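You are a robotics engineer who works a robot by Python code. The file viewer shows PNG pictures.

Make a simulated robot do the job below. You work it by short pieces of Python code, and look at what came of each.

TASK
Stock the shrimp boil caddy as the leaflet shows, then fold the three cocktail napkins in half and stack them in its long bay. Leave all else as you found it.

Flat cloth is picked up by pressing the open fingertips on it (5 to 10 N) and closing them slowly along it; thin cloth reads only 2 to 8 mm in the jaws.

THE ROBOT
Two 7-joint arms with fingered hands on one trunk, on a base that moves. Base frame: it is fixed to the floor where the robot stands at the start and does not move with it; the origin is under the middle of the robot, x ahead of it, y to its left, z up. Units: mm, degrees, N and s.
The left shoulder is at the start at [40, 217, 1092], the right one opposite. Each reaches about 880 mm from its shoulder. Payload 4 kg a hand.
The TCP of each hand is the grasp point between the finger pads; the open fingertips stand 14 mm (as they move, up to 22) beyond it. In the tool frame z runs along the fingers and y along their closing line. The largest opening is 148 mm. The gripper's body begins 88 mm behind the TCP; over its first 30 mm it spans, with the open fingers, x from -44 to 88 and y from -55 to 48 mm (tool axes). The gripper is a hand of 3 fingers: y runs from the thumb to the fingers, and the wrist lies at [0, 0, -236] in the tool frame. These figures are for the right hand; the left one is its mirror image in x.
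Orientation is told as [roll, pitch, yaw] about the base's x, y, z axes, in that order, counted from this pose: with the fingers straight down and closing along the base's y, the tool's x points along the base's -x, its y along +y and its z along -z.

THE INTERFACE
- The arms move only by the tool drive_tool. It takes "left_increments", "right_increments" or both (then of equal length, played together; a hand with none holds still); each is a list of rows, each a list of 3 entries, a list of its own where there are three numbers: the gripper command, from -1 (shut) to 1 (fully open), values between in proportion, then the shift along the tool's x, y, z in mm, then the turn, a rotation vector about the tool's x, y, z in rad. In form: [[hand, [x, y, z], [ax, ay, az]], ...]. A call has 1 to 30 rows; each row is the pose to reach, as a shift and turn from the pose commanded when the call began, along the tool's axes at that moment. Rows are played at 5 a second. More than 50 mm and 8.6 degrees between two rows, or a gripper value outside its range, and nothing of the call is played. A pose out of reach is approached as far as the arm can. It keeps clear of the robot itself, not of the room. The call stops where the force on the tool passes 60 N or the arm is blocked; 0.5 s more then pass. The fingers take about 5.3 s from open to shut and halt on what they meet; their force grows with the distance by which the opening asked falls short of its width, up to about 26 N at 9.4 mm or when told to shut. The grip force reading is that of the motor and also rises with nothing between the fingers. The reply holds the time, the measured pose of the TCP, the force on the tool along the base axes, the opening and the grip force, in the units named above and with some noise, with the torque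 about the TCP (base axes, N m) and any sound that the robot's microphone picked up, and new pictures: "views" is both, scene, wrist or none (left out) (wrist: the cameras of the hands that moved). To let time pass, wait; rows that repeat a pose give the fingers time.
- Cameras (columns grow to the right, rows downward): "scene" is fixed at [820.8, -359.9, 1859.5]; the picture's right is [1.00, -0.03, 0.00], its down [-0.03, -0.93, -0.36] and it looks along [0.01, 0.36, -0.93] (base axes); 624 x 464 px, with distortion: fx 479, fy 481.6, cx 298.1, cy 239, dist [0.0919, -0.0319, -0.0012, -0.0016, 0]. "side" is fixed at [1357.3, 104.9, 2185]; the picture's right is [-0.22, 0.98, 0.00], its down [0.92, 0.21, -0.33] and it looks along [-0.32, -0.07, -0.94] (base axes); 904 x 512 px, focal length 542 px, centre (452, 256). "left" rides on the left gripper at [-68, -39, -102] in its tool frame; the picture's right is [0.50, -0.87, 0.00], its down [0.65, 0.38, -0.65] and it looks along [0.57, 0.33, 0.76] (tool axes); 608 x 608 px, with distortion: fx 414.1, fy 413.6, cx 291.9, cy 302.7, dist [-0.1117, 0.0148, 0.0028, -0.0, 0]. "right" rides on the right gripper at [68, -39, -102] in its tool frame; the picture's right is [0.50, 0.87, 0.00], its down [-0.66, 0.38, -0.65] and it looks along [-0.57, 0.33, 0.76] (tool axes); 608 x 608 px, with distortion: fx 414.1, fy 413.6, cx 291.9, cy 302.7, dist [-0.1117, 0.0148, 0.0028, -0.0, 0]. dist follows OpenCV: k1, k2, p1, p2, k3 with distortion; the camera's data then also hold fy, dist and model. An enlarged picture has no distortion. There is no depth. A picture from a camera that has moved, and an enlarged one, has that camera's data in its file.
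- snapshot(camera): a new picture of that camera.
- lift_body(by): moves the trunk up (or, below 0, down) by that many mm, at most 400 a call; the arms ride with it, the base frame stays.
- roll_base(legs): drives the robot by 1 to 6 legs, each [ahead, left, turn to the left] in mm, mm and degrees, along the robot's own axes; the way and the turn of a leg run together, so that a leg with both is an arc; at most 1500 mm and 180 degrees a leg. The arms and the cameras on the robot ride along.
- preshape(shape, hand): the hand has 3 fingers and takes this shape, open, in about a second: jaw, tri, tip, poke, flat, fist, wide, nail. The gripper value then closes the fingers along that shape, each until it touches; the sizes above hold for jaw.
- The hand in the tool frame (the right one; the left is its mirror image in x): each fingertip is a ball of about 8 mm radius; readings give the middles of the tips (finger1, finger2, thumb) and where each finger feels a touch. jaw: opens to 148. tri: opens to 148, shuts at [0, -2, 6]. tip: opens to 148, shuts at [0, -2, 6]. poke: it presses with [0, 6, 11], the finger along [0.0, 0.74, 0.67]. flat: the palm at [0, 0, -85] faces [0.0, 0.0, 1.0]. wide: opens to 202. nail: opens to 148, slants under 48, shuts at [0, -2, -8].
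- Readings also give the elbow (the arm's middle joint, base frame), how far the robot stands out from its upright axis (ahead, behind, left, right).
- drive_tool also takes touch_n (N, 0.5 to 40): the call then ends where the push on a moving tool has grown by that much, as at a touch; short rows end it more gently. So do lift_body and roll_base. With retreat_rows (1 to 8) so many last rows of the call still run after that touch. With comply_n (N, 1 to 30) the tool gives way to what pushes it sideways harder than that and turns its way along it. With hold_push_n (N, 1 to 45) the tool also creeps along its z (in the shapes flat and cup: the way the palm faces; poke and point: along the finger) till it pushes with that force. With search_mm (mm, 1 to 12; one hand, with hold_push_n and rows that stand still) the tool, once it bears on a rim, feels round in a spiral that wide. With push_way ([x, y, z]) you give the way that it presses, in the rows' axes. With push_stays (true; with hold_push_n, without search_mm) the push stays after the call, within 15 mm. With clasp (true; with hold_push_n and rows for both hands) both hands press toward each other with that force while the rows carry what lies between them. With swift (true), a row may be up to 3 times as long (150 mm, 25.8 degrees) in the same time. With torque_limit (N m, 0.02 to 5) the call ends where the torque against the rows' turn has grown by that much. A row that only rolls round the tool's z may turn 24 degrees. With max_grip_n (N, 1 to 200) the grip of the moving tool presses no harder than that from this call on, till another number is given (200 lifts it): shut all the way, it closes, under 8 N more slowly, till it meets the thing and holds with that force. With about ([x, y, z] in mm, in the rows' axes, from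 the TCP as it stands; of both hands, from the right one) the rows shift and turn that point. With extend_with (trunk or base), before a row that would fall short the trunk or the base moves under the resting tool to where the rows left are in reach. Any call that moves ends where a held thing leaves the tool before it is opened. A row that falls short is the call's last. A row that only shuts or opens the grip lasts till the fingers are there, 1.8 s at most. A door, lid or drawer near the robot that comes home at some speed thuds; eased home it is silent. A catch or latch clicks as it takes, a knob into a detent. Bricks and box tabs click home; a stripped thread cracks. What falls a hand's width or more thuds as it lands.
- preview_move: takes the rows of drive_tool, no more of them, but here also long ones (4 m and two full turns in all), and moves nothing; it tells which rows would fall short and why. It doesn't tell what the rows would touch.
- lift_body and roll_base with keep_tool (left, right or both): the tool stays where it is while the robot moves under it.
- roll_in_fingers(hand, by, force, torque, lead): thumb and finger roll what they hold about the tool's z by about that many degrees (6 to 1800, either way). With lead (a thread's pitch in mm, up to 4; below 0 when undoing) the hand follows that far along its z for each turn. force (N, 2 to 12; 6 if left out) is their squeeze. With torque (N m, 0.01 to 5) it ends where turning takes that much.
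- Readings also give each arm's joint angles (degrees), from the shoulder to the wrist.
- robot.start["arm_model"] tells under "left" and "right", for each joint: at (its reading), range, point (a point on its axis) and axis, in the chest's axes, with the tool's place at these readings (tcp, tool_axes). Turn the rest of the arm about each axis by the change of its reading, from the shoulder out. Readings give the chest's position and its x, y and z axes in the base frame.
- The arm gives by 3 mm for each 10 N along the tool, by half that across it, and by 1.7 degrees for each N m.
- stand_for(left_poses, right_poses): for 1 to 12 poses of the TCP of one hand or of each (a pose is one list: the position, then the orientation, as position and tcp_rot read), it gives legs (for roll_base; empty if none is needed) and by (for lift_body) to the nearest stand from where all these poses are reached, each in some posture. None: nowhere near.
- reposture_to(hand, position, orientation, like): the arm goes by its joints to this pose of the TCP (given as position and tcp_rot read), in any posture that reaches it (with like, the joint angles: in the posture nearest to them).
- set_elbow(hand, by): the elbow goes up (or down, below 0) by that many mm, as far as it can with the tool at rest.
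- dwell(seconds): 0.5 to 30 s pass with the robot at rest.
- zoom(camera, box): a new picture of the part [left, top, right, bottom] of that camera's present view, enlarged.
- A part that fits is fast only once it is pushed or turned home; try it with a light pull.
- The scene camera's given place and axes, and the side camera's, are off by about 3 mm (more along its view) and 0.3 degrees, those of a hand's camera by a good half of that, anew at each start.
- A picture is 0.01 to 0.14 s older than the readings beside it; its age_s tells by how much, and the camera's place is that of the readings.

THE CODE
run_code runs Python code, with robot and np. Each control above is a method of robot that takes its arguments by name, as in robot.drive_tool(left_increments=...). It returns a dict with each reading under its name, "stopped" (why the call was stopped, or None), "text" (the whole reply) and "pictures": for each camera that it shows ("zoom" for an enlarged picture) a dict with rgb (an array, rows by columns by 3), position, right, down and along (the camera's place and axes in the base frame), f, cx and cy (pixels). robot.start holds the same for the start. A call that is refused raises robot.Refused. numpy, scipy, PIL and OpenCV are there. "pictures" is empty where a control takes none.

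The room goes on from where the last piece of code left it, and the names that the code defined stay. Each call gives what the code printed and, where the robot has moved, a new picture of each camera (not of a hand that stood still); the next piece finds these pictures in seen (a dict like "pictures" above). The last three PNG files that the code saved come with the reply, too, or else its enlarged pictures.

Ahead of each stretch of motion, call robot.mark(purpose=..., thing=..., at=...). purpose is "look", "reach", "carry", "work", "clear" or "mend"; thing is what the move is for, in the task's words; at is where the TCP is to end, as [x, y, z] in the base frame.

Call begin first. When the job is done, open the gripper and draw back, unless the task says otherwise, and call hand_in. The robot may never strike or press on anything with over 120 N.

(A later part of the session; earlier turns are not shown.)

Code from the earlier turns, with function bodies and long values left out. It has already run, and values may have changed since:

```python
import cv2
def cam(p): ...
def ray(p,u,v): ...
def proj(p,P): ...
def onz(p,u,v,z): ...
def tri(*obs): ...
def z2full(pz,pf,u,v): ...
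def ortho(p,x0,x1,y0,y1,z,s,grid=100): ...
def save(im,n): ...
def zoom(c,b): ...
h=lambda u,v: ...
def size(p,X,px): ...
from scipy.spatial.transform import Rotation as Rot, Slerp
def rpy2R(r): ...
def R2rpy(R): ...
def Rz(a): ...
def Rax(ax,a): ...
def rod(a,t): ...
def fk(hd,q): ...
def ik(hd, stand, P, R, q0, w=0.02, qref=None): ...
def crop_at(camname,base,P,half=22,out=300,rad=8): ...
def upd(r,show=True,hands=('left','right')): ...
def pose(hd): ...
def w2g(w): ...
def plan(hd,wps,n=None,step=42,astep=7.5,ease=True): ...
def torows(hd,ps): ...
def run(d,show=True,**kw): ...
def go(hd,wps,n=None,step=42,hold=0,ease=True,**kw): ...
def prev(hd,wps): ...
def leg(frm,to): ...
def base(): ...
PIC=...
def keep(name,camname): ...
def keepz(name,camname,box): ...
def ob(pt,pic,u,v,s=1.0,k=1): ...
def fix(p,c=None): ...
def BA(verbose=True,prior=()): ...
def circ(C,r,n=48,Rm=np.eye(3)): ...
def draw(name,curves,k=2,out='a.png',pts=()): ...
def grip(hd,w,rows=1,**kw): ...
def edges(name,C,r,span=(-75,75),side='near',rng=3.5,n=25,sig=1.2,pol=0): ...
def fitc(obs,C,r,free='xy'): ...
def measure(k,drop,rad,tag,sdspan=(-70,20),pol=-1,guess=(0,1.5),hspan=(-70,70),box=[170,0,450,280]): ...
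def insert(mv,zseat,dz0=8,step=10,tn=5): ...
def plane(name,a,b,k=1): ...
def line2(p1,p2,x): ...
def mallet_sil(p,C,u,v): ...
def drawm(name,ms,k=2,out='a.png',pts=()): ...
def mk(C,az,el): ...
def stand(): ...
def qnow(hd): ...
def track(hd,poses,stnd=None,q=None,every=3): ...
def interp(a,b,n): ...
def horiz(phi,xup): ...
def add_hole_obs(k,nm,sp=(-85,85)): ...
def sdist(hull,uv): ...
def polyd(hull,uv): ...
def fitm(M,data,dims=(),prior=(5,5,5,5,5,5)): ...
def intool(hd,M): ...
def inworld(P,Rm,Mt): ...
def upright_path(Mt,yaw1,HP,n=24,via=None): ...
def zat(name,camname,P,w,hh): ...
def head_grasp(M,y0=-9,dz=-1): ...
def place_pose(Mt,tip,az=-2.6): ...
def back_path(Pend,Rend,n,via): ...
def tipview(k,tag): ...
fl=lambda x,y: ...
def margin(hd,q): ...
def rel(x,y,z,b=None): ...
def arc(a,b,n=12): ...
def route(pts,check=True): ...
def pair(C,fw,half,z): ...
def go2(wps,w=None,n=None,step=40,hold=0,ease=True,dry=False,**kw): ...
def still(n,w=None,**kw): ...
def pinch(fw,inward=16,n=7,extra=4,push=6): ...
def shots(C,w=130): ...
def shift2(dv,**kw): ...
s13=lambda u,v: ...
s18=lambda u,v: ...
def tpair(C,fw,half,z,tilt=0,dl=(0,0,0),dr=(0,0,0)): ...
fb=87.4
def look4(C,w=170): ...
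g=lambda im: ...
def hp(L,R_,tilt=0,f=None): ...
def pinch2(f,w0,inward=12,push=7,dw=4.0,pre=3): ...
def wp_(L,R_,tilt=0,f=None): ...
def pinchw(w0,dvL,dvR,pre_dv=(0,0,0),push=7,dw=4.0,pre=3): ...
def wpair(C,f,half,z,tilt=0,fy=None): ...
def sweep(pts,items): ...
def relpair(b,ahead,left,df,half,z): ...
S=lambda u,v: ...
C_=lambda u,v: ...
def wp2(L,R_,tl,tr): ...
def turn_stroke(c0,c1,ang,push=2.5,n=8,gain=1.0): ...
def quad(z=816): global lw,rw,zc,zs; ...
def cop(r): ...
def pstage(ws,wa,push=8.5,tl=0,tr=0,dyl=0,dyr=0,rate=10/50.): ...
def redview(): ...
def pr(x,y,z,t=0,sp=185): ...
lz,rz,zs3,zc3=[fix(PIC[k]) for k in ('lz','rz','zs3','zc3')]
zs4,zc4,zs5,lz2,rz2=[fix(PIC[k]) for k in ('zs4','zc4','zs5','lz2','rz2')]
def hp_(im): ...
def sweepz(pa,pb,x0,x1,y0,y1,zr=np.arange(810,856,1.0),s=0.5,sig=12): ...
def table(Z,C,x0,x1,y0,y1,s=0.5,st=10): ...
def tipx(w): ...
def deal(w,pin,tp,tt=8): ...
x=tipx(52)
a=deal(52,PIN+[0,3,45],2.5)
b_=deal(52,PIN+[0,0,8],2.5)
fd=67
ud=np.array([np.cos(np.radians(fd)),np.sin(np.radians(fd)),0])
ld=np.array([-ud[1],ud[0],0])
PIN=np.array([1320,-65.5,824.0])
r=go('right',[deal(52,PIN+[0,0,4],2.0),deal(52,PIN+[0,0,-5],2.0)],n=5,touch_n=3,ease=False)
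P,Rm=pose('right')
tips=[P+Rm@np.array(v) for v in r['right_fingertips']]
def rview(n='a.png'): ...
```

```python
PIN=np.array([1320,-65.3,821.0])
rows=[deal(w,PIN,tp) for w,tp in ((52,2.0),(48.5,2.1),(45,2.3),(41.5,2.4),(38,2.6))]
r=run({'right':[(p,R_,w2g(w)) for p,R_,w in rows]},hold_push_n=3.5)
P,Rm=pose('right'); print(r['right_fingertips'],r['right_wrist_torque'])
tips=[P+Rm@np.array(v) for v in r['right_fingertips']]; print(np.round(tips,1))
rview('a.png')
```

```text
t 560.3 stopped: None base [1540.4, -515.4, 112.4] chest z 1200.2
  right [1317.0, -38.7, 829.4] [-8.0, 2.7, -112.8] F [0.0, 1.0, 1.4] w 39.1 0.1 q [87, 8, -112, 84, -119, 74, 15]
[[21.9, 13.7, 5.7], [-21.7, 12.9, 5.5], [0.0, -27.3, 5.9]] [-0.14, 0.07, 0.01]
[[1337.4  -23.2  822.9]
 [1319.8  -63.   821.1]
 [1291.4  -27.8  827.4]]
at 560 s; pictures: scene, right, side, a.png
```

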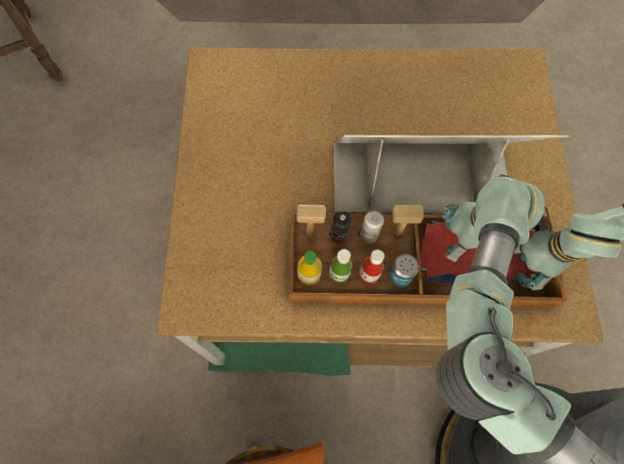

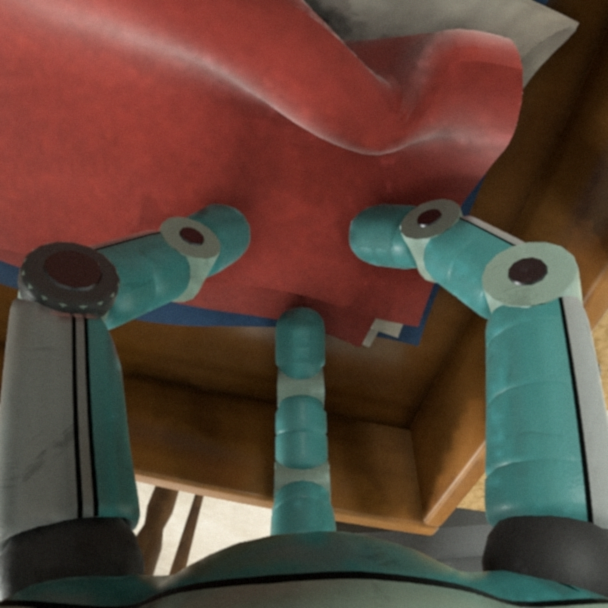

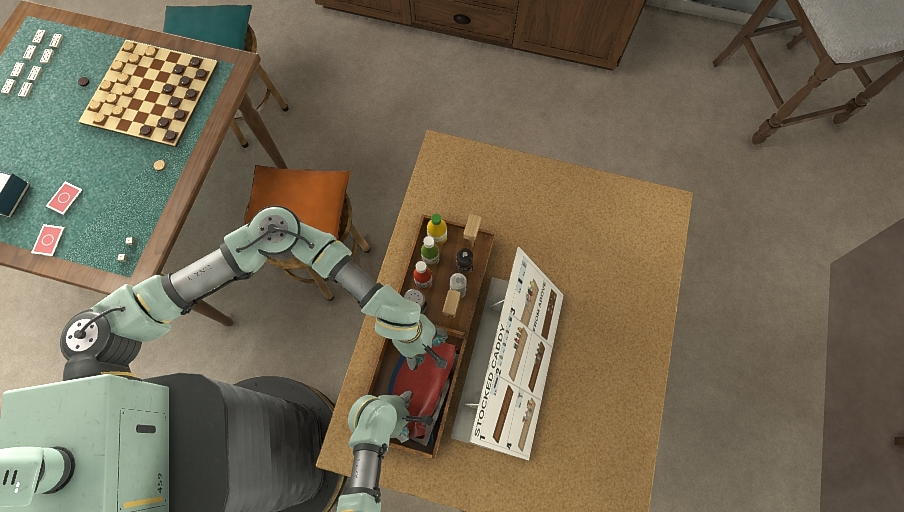

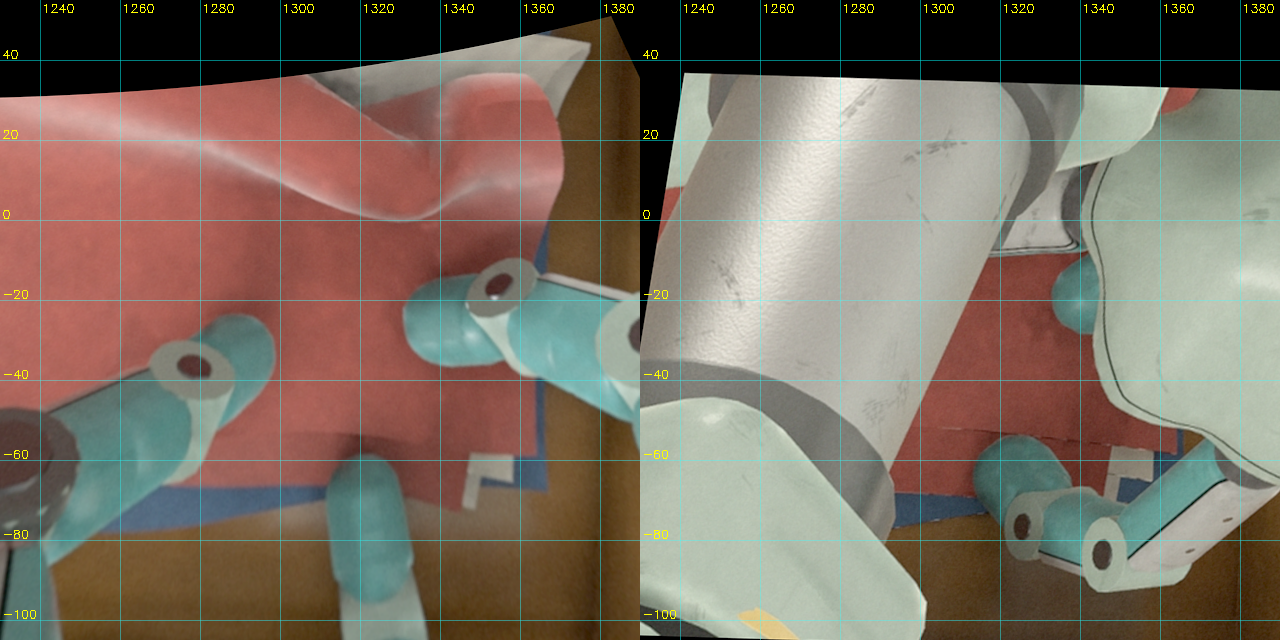

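```python
def tipx(w): return 21.8+(w-38)*0.43
PIN=np.array([1320,-64,821.0]); rows=[]
for w,f_,tp,tt in ((38,67,2.5,8),(34.5,69.5,2.7,9),(31,72,2.9,10),(27.5,74.5,3.1,11)):
    fd=f_; ud=np.array([np.cos(np.radians(fd)),np.sin(np.radians(fd)),0]); ld=np.array([-ud[1],ud[0],0])
    p,R_,w=deal(w,PIN,tp,tt); rows.append((p,R_,w2g(w)))
r=run({'right':rows},hold_push_n=3.5)
P,Rm=pose('right'); tips=[P+Rm@np.array(v) for v in r['right_fingertips']]; print(np.round(tips,1))
rview('c.png')
```

```text
t 561.9 stopped: None base [1540.4, -515.4, 112.4] chest z 1200.2
  right [1316.6, -45.4, 828.1] [-11.2, 2.7, -105.7] F [0.2, 0.9, 0.3] w 26.2 0.1 q [87, 10, -112, 88, -121, 70, 13]
[[1327.6  -33.5  822.8]
 [1320.5  -60.   822.1]
 [1298.1  -40.7  827.2]]
at 562 s; pictures: scene, right, side, c.png
```

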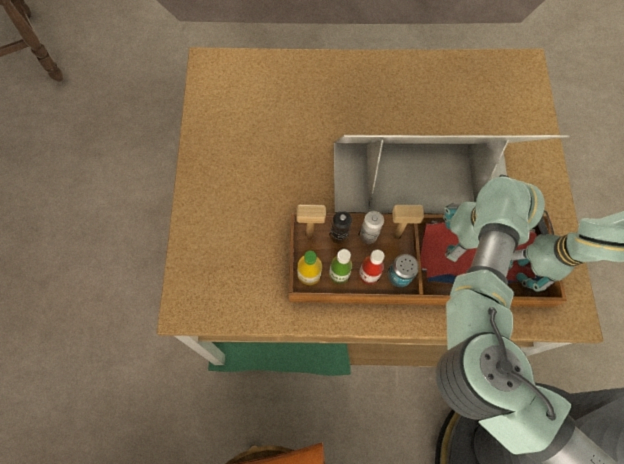

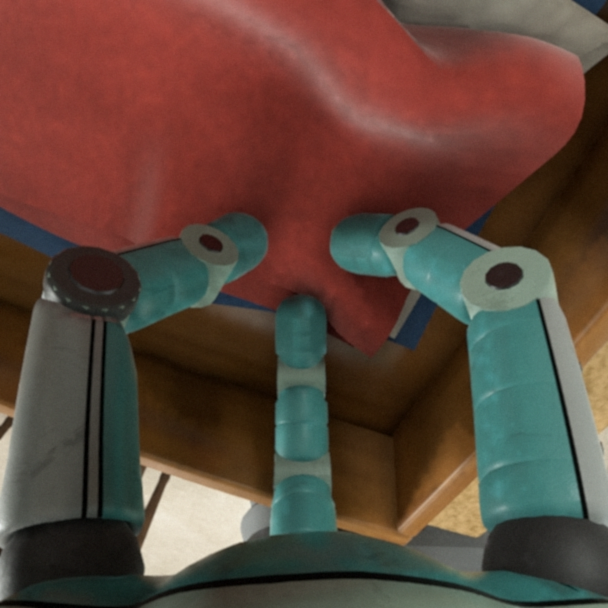

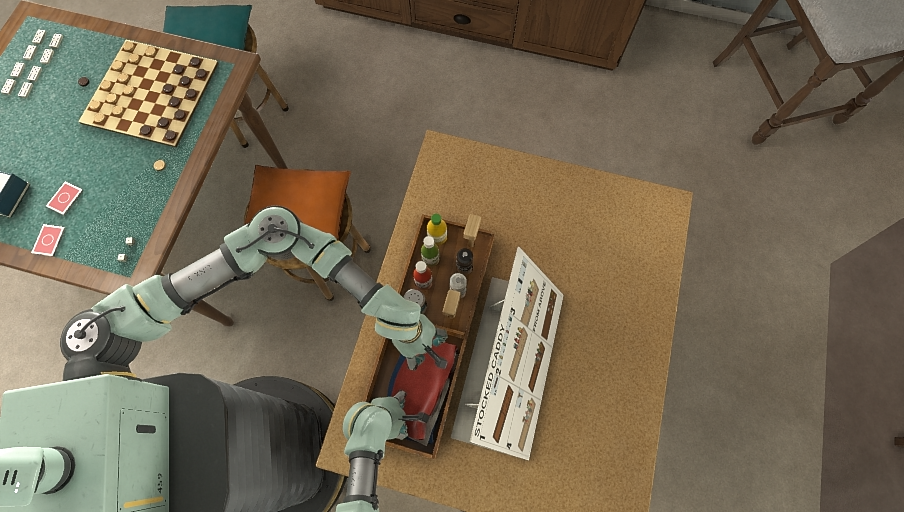

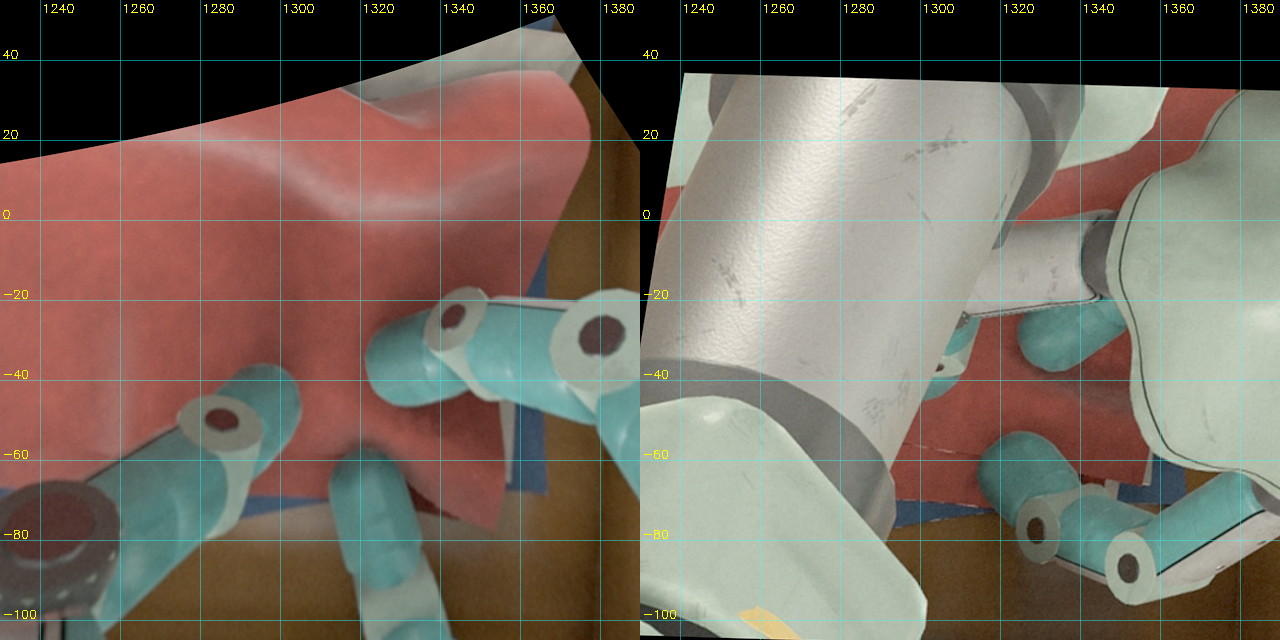

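```python
robot.mark(purpose='clear',thing='red napkin',at=[1400,-110,1000])
P,Rm=pose('right'); Rw=wp_([0,0,0],[0,0,0],12,fb-5)['right'][1]
r=go('right',[(P+[0,-1,14],Rm,27.5),(P+[2,-3,50],Rm,27.5),(P+[25,-25,115],None,60),([1400,-110,1000],Rw,100)],step=26)
quad(817)
```

```text
t 564.8 stopped: None base [1540.4, -515.4, 112.4] chest z 1200.2
  right [1400.3, -110.0, 1000.0] [0.0, 12.1, -97.6] F [-0.6, 1.1, 0.6] w 98.9 0.0 q [112, 12, -109, 115, -113, 91, 13]
at 565 s; pictures: scene, right, side, a.png, b.png, c.png
```

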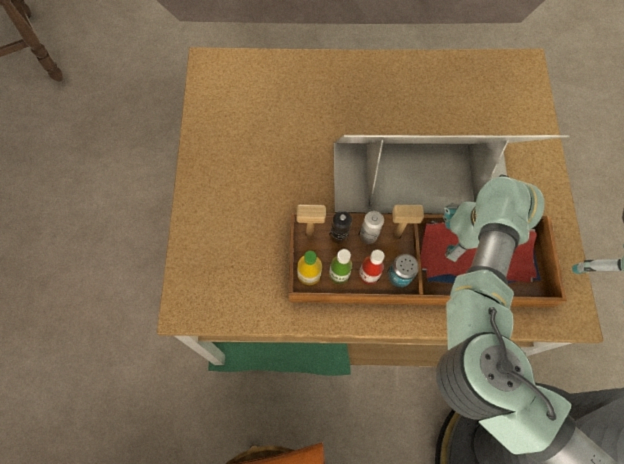

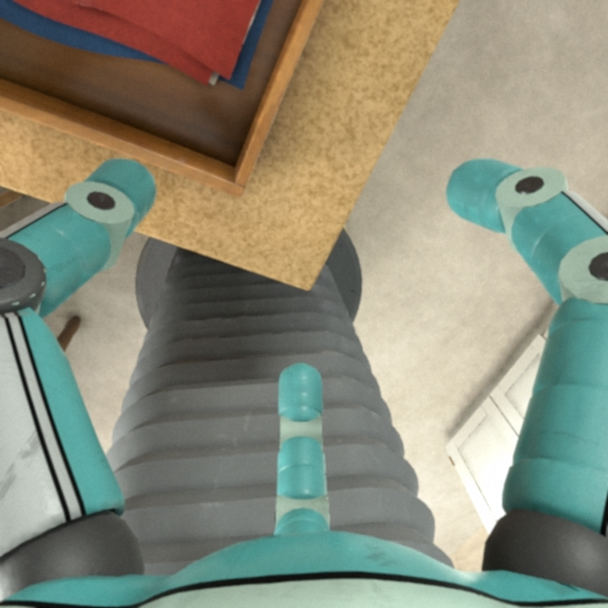

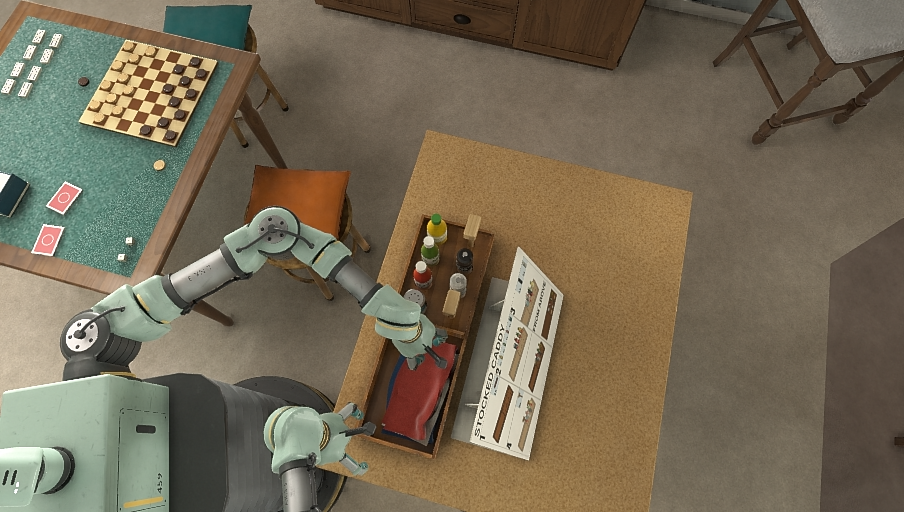

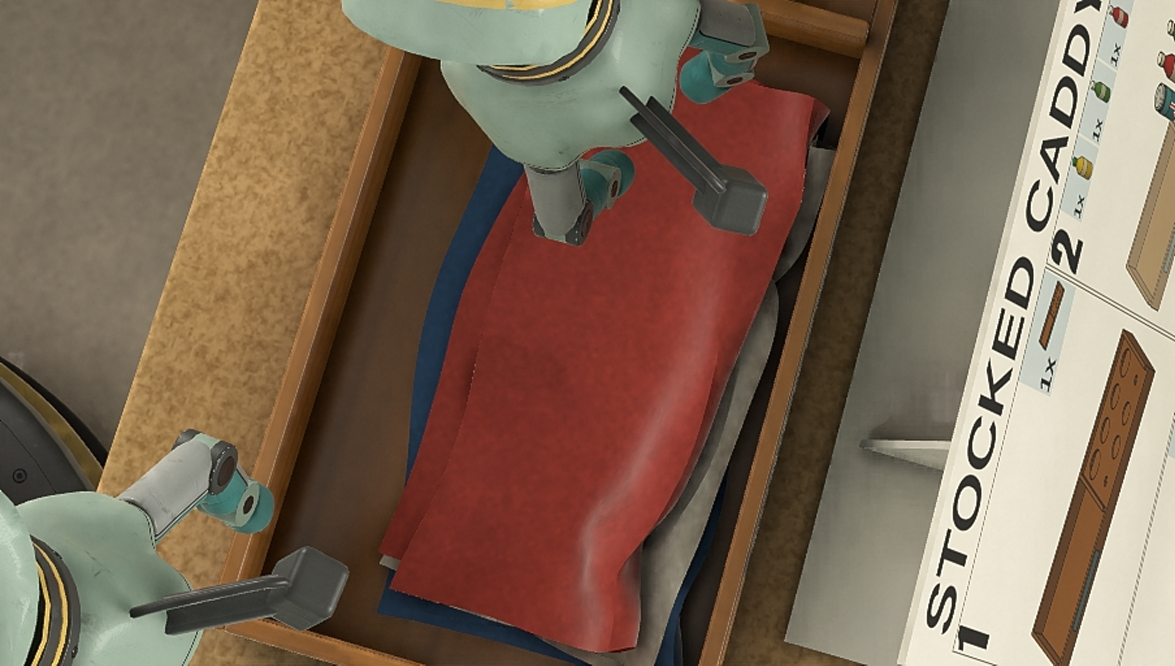

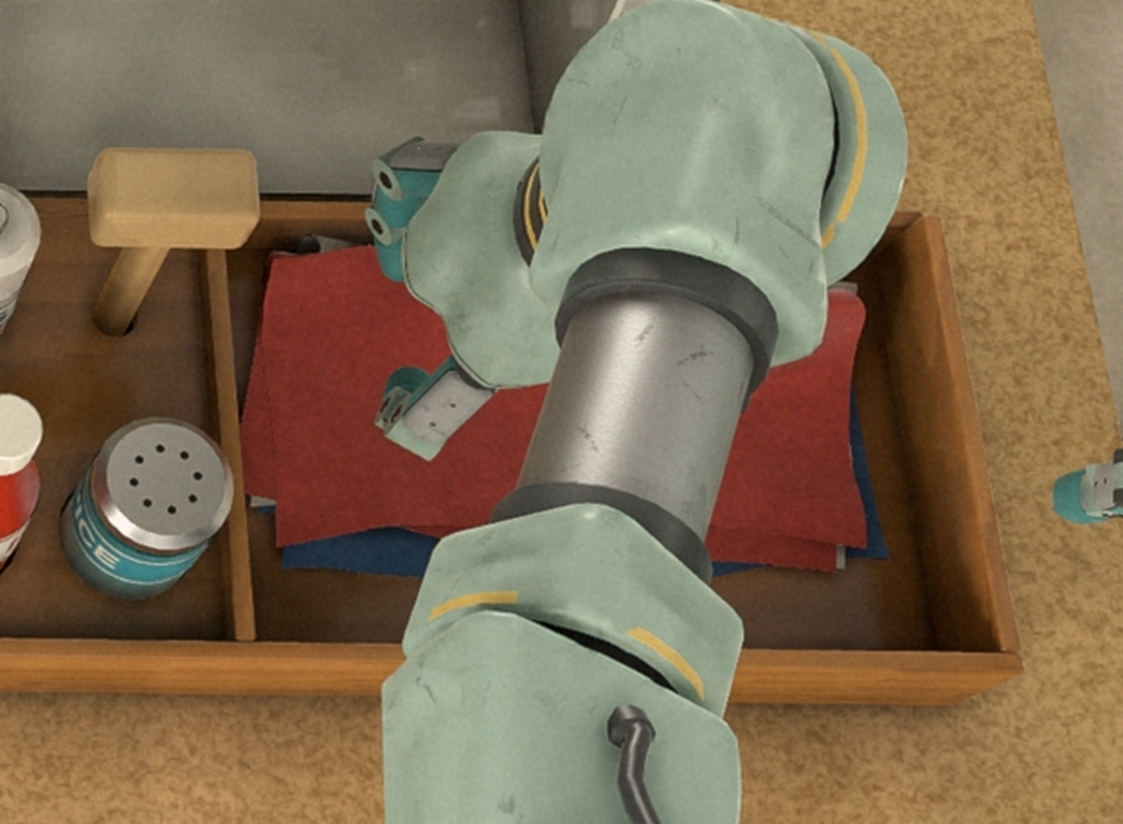

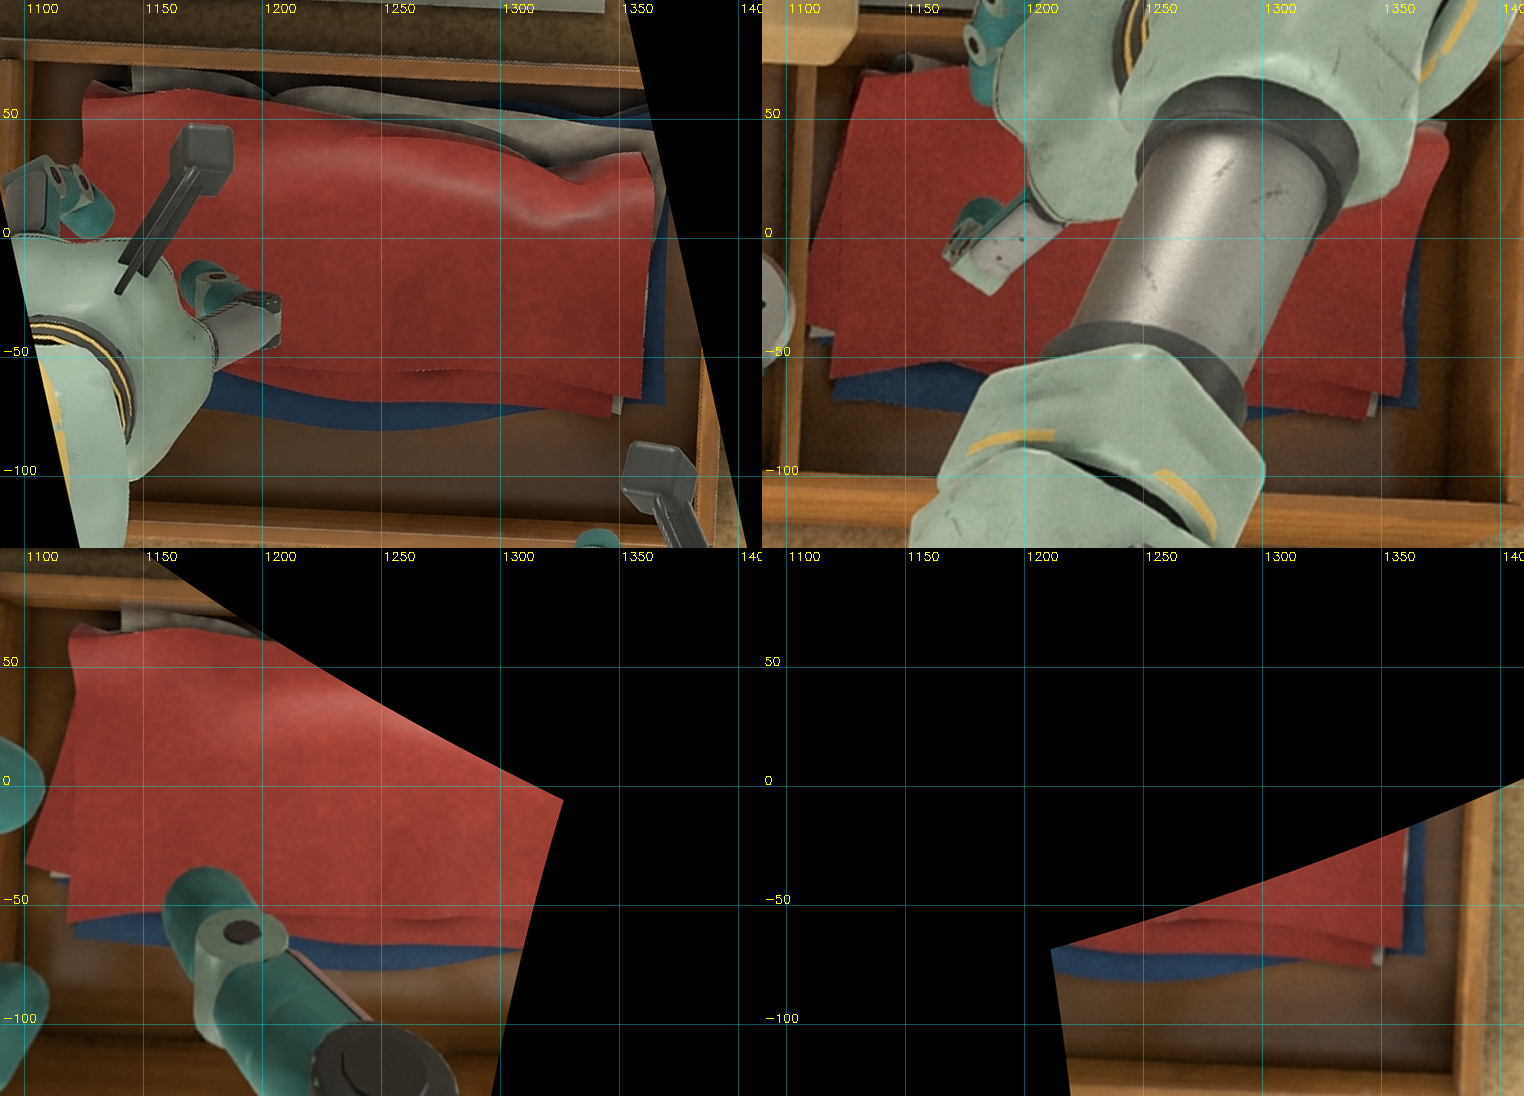

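```python
keepz('lz','left',[150,20,430,300]); zat('zc3','scene',[1150,5,825],90,68); zat('zs3','side',[1160,20,830],80,60)
lz,zc3,zs3=[fix(PIC[k]) for k in ('lz','zc3','zs3')]
def sweep2(pa,pb,box,offs,zr=np.arange(812,852,1.0),s=0.5,sig=10):
    x0,x1,y0,y1=box; res={}
    A=[hp_(ortho(pa,x0,x1,y0,y1,z,s,grid=0)) for z in zr]
    for ox,oy in offs:
        out=[]
        for z,(a,ma) in zip(zr,A):
            b,mb=hp_(ortho(pb,x0+ox,x1+ox,y0+oy,y1+oy,z,s,grid=0)); m=ma*mb
            G=lambda v:cv2.GaussianBlur(v*m,(0,0),sig)
            out.append(G(a*b)/np.sqrt(G(a*a)*G(b*b)+1e-12)*(G(np.ones_like(a))>0.4))
        out=np.array(out); res[(ox,oy)]=(zr[out.argmax(0)],out.max(0))
    k=max(res,key=lambda k:np.clip(res[k][1]-0.3,0,1).sum()); print('best offset',k,{q:round(float(np.clip(v[1]-0.3,0,1).mean()),3) for q,v in res.items()}); return res[k]
box=(1105,1195,-65,75)
Z,C=sweep2(lz,zc3,box,[(o,0) for o in (-3,-2,-1,0,1,2,3)])
def table(Z,C,x0,x1,y0,y1,s=0.5,st=10,th=0.42):
    xs=np.arange(x0+5,x1,st); print('      '+' '.join('%5d'%x for x in xs))
    for y in np.arange(y1-5,y0,-st):
        v=int((y1-y)/s); print('%5d '%y+' '.join(('%5d'%Z[v,int((x-x0)/s)] if C[v,int((x-x0)/s)]>th else '    .') for x in xs))
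table(Z,C,*box)
save(g(lz['rgb']),'a.png'); save(g(zc3['rgb']),'b.png')
```

```text
best offset (2, 0) {(-3, 0): 0.01, (-2, 0): 0.008, (-1, 0): 0.013, (0, 0): 0.048, (1, 0): 0.161, (2, 0): 0.243, (3, 0): 0.231}
       1110  1120  1130  1140  1150  1160  1170  1180  1190
   70     .     .     .     .     .     .     .     .     .
   60     .     .   833   831   836   836     .     .     .
   50     .     .   832   829   829     .     .     .     .
   40     .     .     .   820   822   823   828   830     .
   30     .   818   817   817   818   820   821     .   826
   20     .   817   816   816   817   817   819   820   822
   10     .   817   817   816   815   816   817     .     .
    0   816   817   817   816   816   815     .     .     .
  -10   815   817   817   816   816   816     .     .     .
  -20   815   816   817   816   816   817   817     .   815
  -30   815   815   816   816   816   817   817   816   816
  -40     .   816   816   816   817   817     .     .     .
  -50     .   816   816   816   817     .     .     .     .
  -60     .     .     .     .     .     .     .     .     .
at 565 s; pictures: a.png, b.png
```

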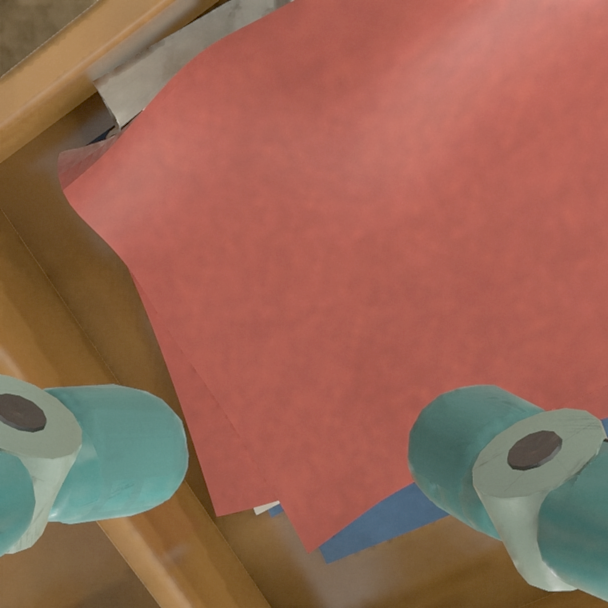

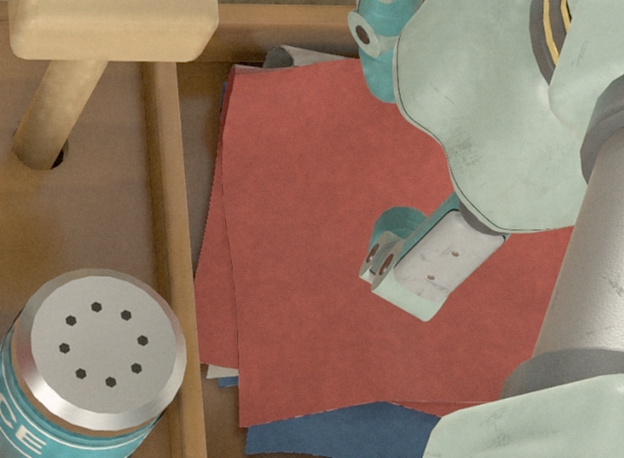

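```python
RL=Rot.from_rotvec([0,np.radians(8),0]).as_matrix()@wp_([0,0,0],[0,0,0],21)['left'][1]
nb=np.array([7,4,6.]); 
def ls(x,y,zb): return (np.array([x,y,zb+8.])-RL@nb,RL,0)
for q in (ls(1135,30,818.5),ls(1132,48,819.5)):
    print(q[0].round(1),[(q[0]+RL@np.array(v)).round(1).tolist() for v in ([7,4,6],[-7,4,6],[0,-8,6])],'body',[(q[0]+RL@np.array([0,48,z])).round().tolist() for z in (-88,-118)])
robot.mark(purpose='reach',thing='red napkin',at=[float(v) for v in ls(1135,30,818.5)[0].round()])
r=go('left',[ls(1146,15,880),ls(1137,28,845),ls(1135,30,832)],step=12)
robot.mark(purpose='work',thing='red napkin',at=[float(v) for v in ls(1132,48,819.5)[0].round()])
print(r['left_fingertips'],r['left_grip_width'])
def lview(n='a.png'):
    keep('lw','left'); zat('zc3','scene',[1150,5,825],90,68)
    a=ortho(fix(PIC['lw']),1090,1230,-80,90,816,0.25,grid=20); b=ortho(fix(PIC['zc3']),1090,1230,-80,90,816,0.25,grid=20)
    save(np.hstack([g(a),g(b)]),n)
lview('a.png')
r=go('left',[ls(1135,30,821),ls(1134.6,32.5,818.5),ls(1133.5,40,819),ls(1132,48,819.5)],step=5,touch_n=4,ease=False)
lview('b.png')
```

```text
[1140.3   34.2  833.9] [[1135.0, 30.0, 826.5], [1136.3, 43.1, 831.4], [1147.5, 36.0, 827.3]] body [[1103.0, 5.0, 922.0], [1106.0, -6.0, 950.0]]
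[1137.3   52.2  834.9] [[1132.0, 48.0, 827.5], [1133.3, 61.1, 832.4], [1144.5, 54.0, 828.3]] body [[1100.0, 23.0, 923.0], [1103.0, 12.0, 951.0]]
t 567.4 stopped: None base [1540.4, -515.4, 112.4] chest z 1200.2
  left [1140.3, 34.2, 847.4] [8.5, -20.5, 84.3] F [-0.2, 0.6, 0.4] w 0.0 3.0 q [84, 26, -105, 76, -129, 67, -76]
[[-6.0, 4.8, 7.0], [6.4, 3.3, 6.9], [0.9, -6.4, 6.3]] 0.0
t 569.3 stopped: None base [1540.4, -515.4, 112.4] chest z 1200.2
  left [1137.8, 52.0, 834.7] [8.5, -20.5, 84.3] F [0.4, 0.2, -0.1] w 0.0 26.0 q [82, 23, -104, 69, -126, 65, -79]
at 569 s; pictures: scene, left, side, a.png, b.png
```

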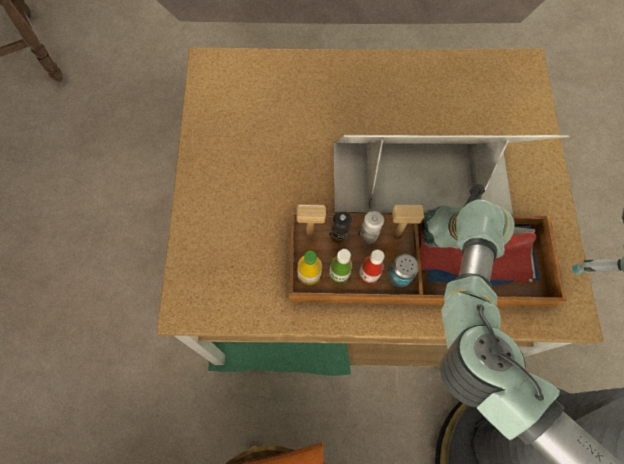

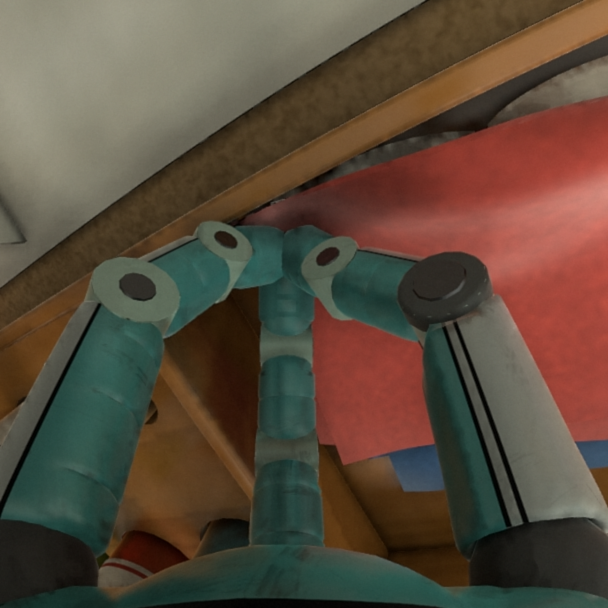

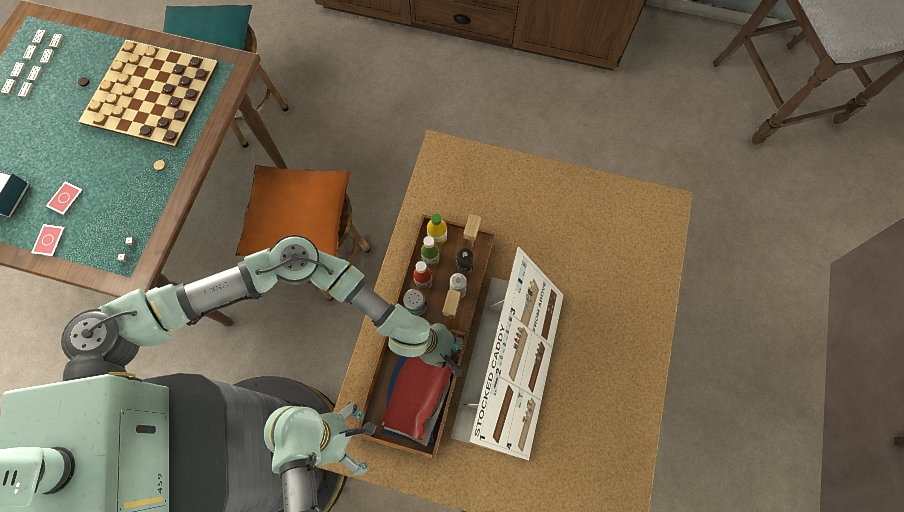

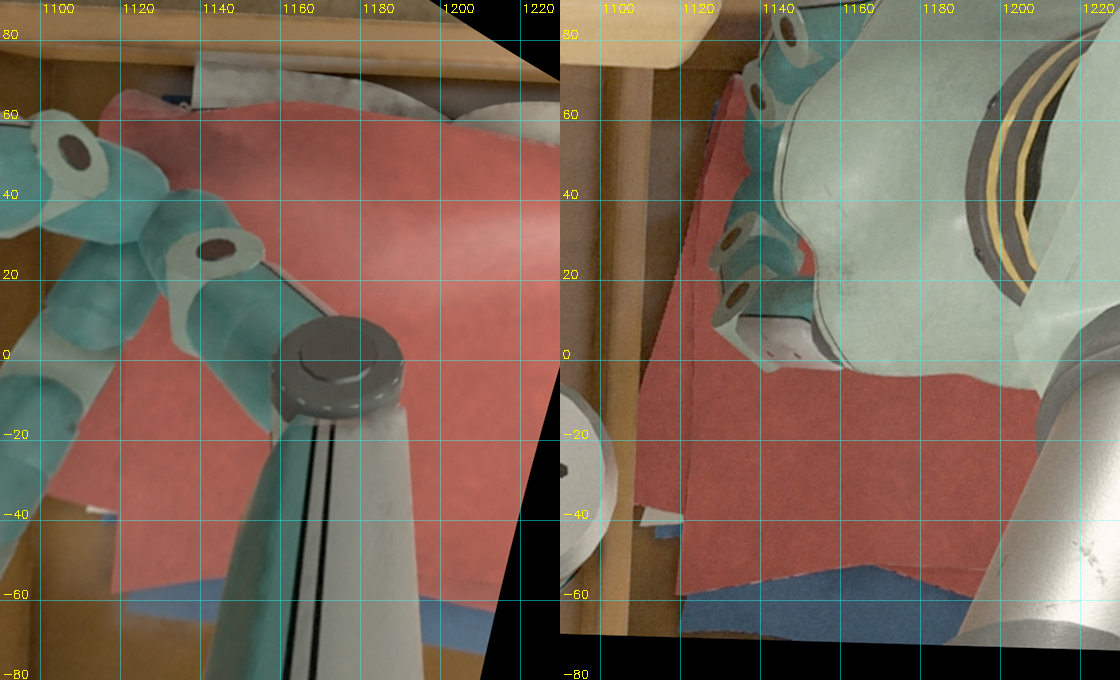

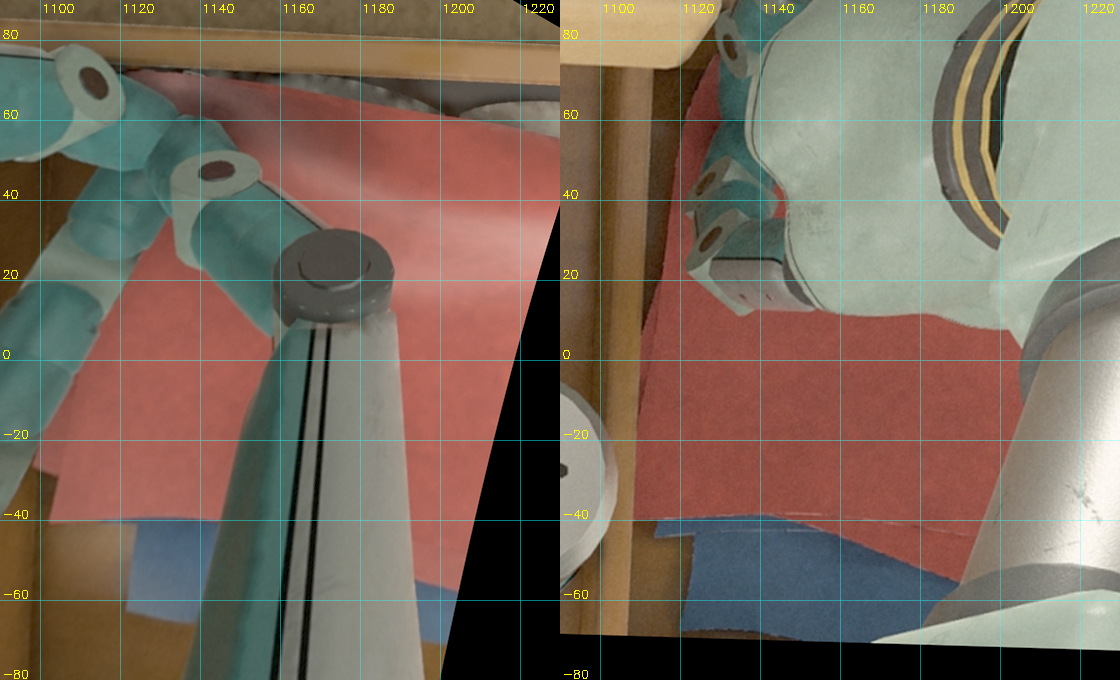

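```python
robot.mark(purpose='clear',thing='red napkin',at=[1230,-290,1020])
P,Rm=pose('left'); Rl=wp_([0,0,0],[0,0,0],0,fb+12)['left'][1]
dl=plan('left',[(P+[0.5,-1,16],Rm,0),(P+[6,-12,50],Rm,0),(P+[25,-70,130],None,40),(P+[55,-190,175],Rl,148),([1230,-300,1020],Rl,148)],step=30)
Rr=wp_([0,0,0],[0,0,0],0,fb+8)['right'][1]
dr=plan('right',[([1530,-140,1020],Rr,148)],n=len(dl))
print(len(dl),robot.preview_move(left_increments=torows('left',dl),right_increments=torows('right',dr))['text'])
```

```text
17 every row is in reach
left fingertips at the last pose, as now bent (base frame): [[1226.0, -295.0, 1015.0], [1228.0, -306.0, 1015.0], [1236.0, -299.0, 1016.0]]
right fingertips at the last pose, as now bent (base frame): [[1553.0, -88.0, 1015.0], [1563.0, -188.0, 1015.0], [1472.0, -146.0, 1015.0]]
at 569 s; pictures: scene, side
```

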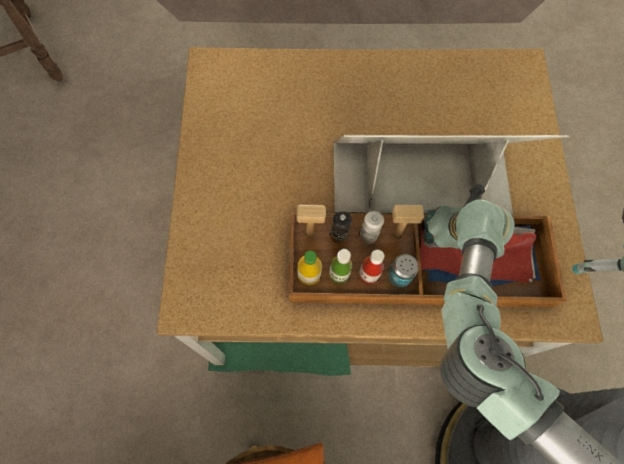

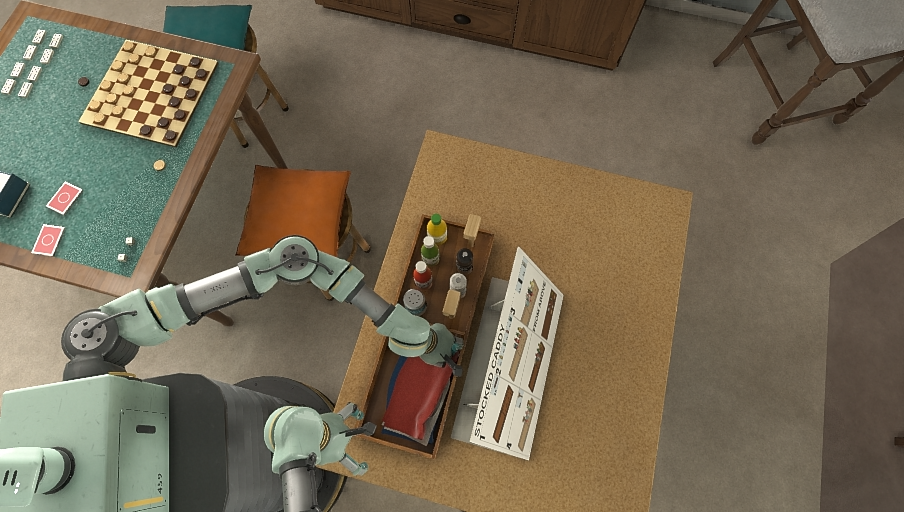

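```python
r=run({'left':dl,'right':dr})
zat('zs','side',[1243,-10,820],170,170); zat('zc','scene',[1243,-10,820],170,130)
zs,zc=fix(PIC['zs']),fix(PIC['zc'])
save(np.vstack([ortho(p,1080,1410,-130,100,817,0.36,grid=50) for p in (zs,zc)]),'a.png')
keepz('all','scene',[270,150,580,340]); save(cv2.resize(PIC['all']['rgb'],None,fx=1.8,fy=1.8,interpolation=cv2.INTER_CUBIC),'b.png')
keepz('all2','side',[330,190,600,470]); save(cv2.resize(PIC['all2']['rgb'],None,fx=1.8,fy=1.8,interpolation=cv2.INTER_CUBIC),'c.png')
```

```text
t 573.9 stopped: None base [1540.4, -515.4, 112.4] chest z 1200.2
  left [1230.9, -299.1, 1021.0] [0.1, 0.1, 99.4] F [0.4, 0.3, 0.4] w 147.0 0.1 q [109, 50, -99, 142, -110, 102, -45]
  right [1529.8, -140.5, 1020.4] [0.3, 0.3, -84.6] F [-0.3, 1.1, 0.5] w 147.7 0.0 q [115, 35, -108, 133, -103, 89, -6]
at 574 s; pictures: scene, right, left, side, a.png, b.png, c.png
```

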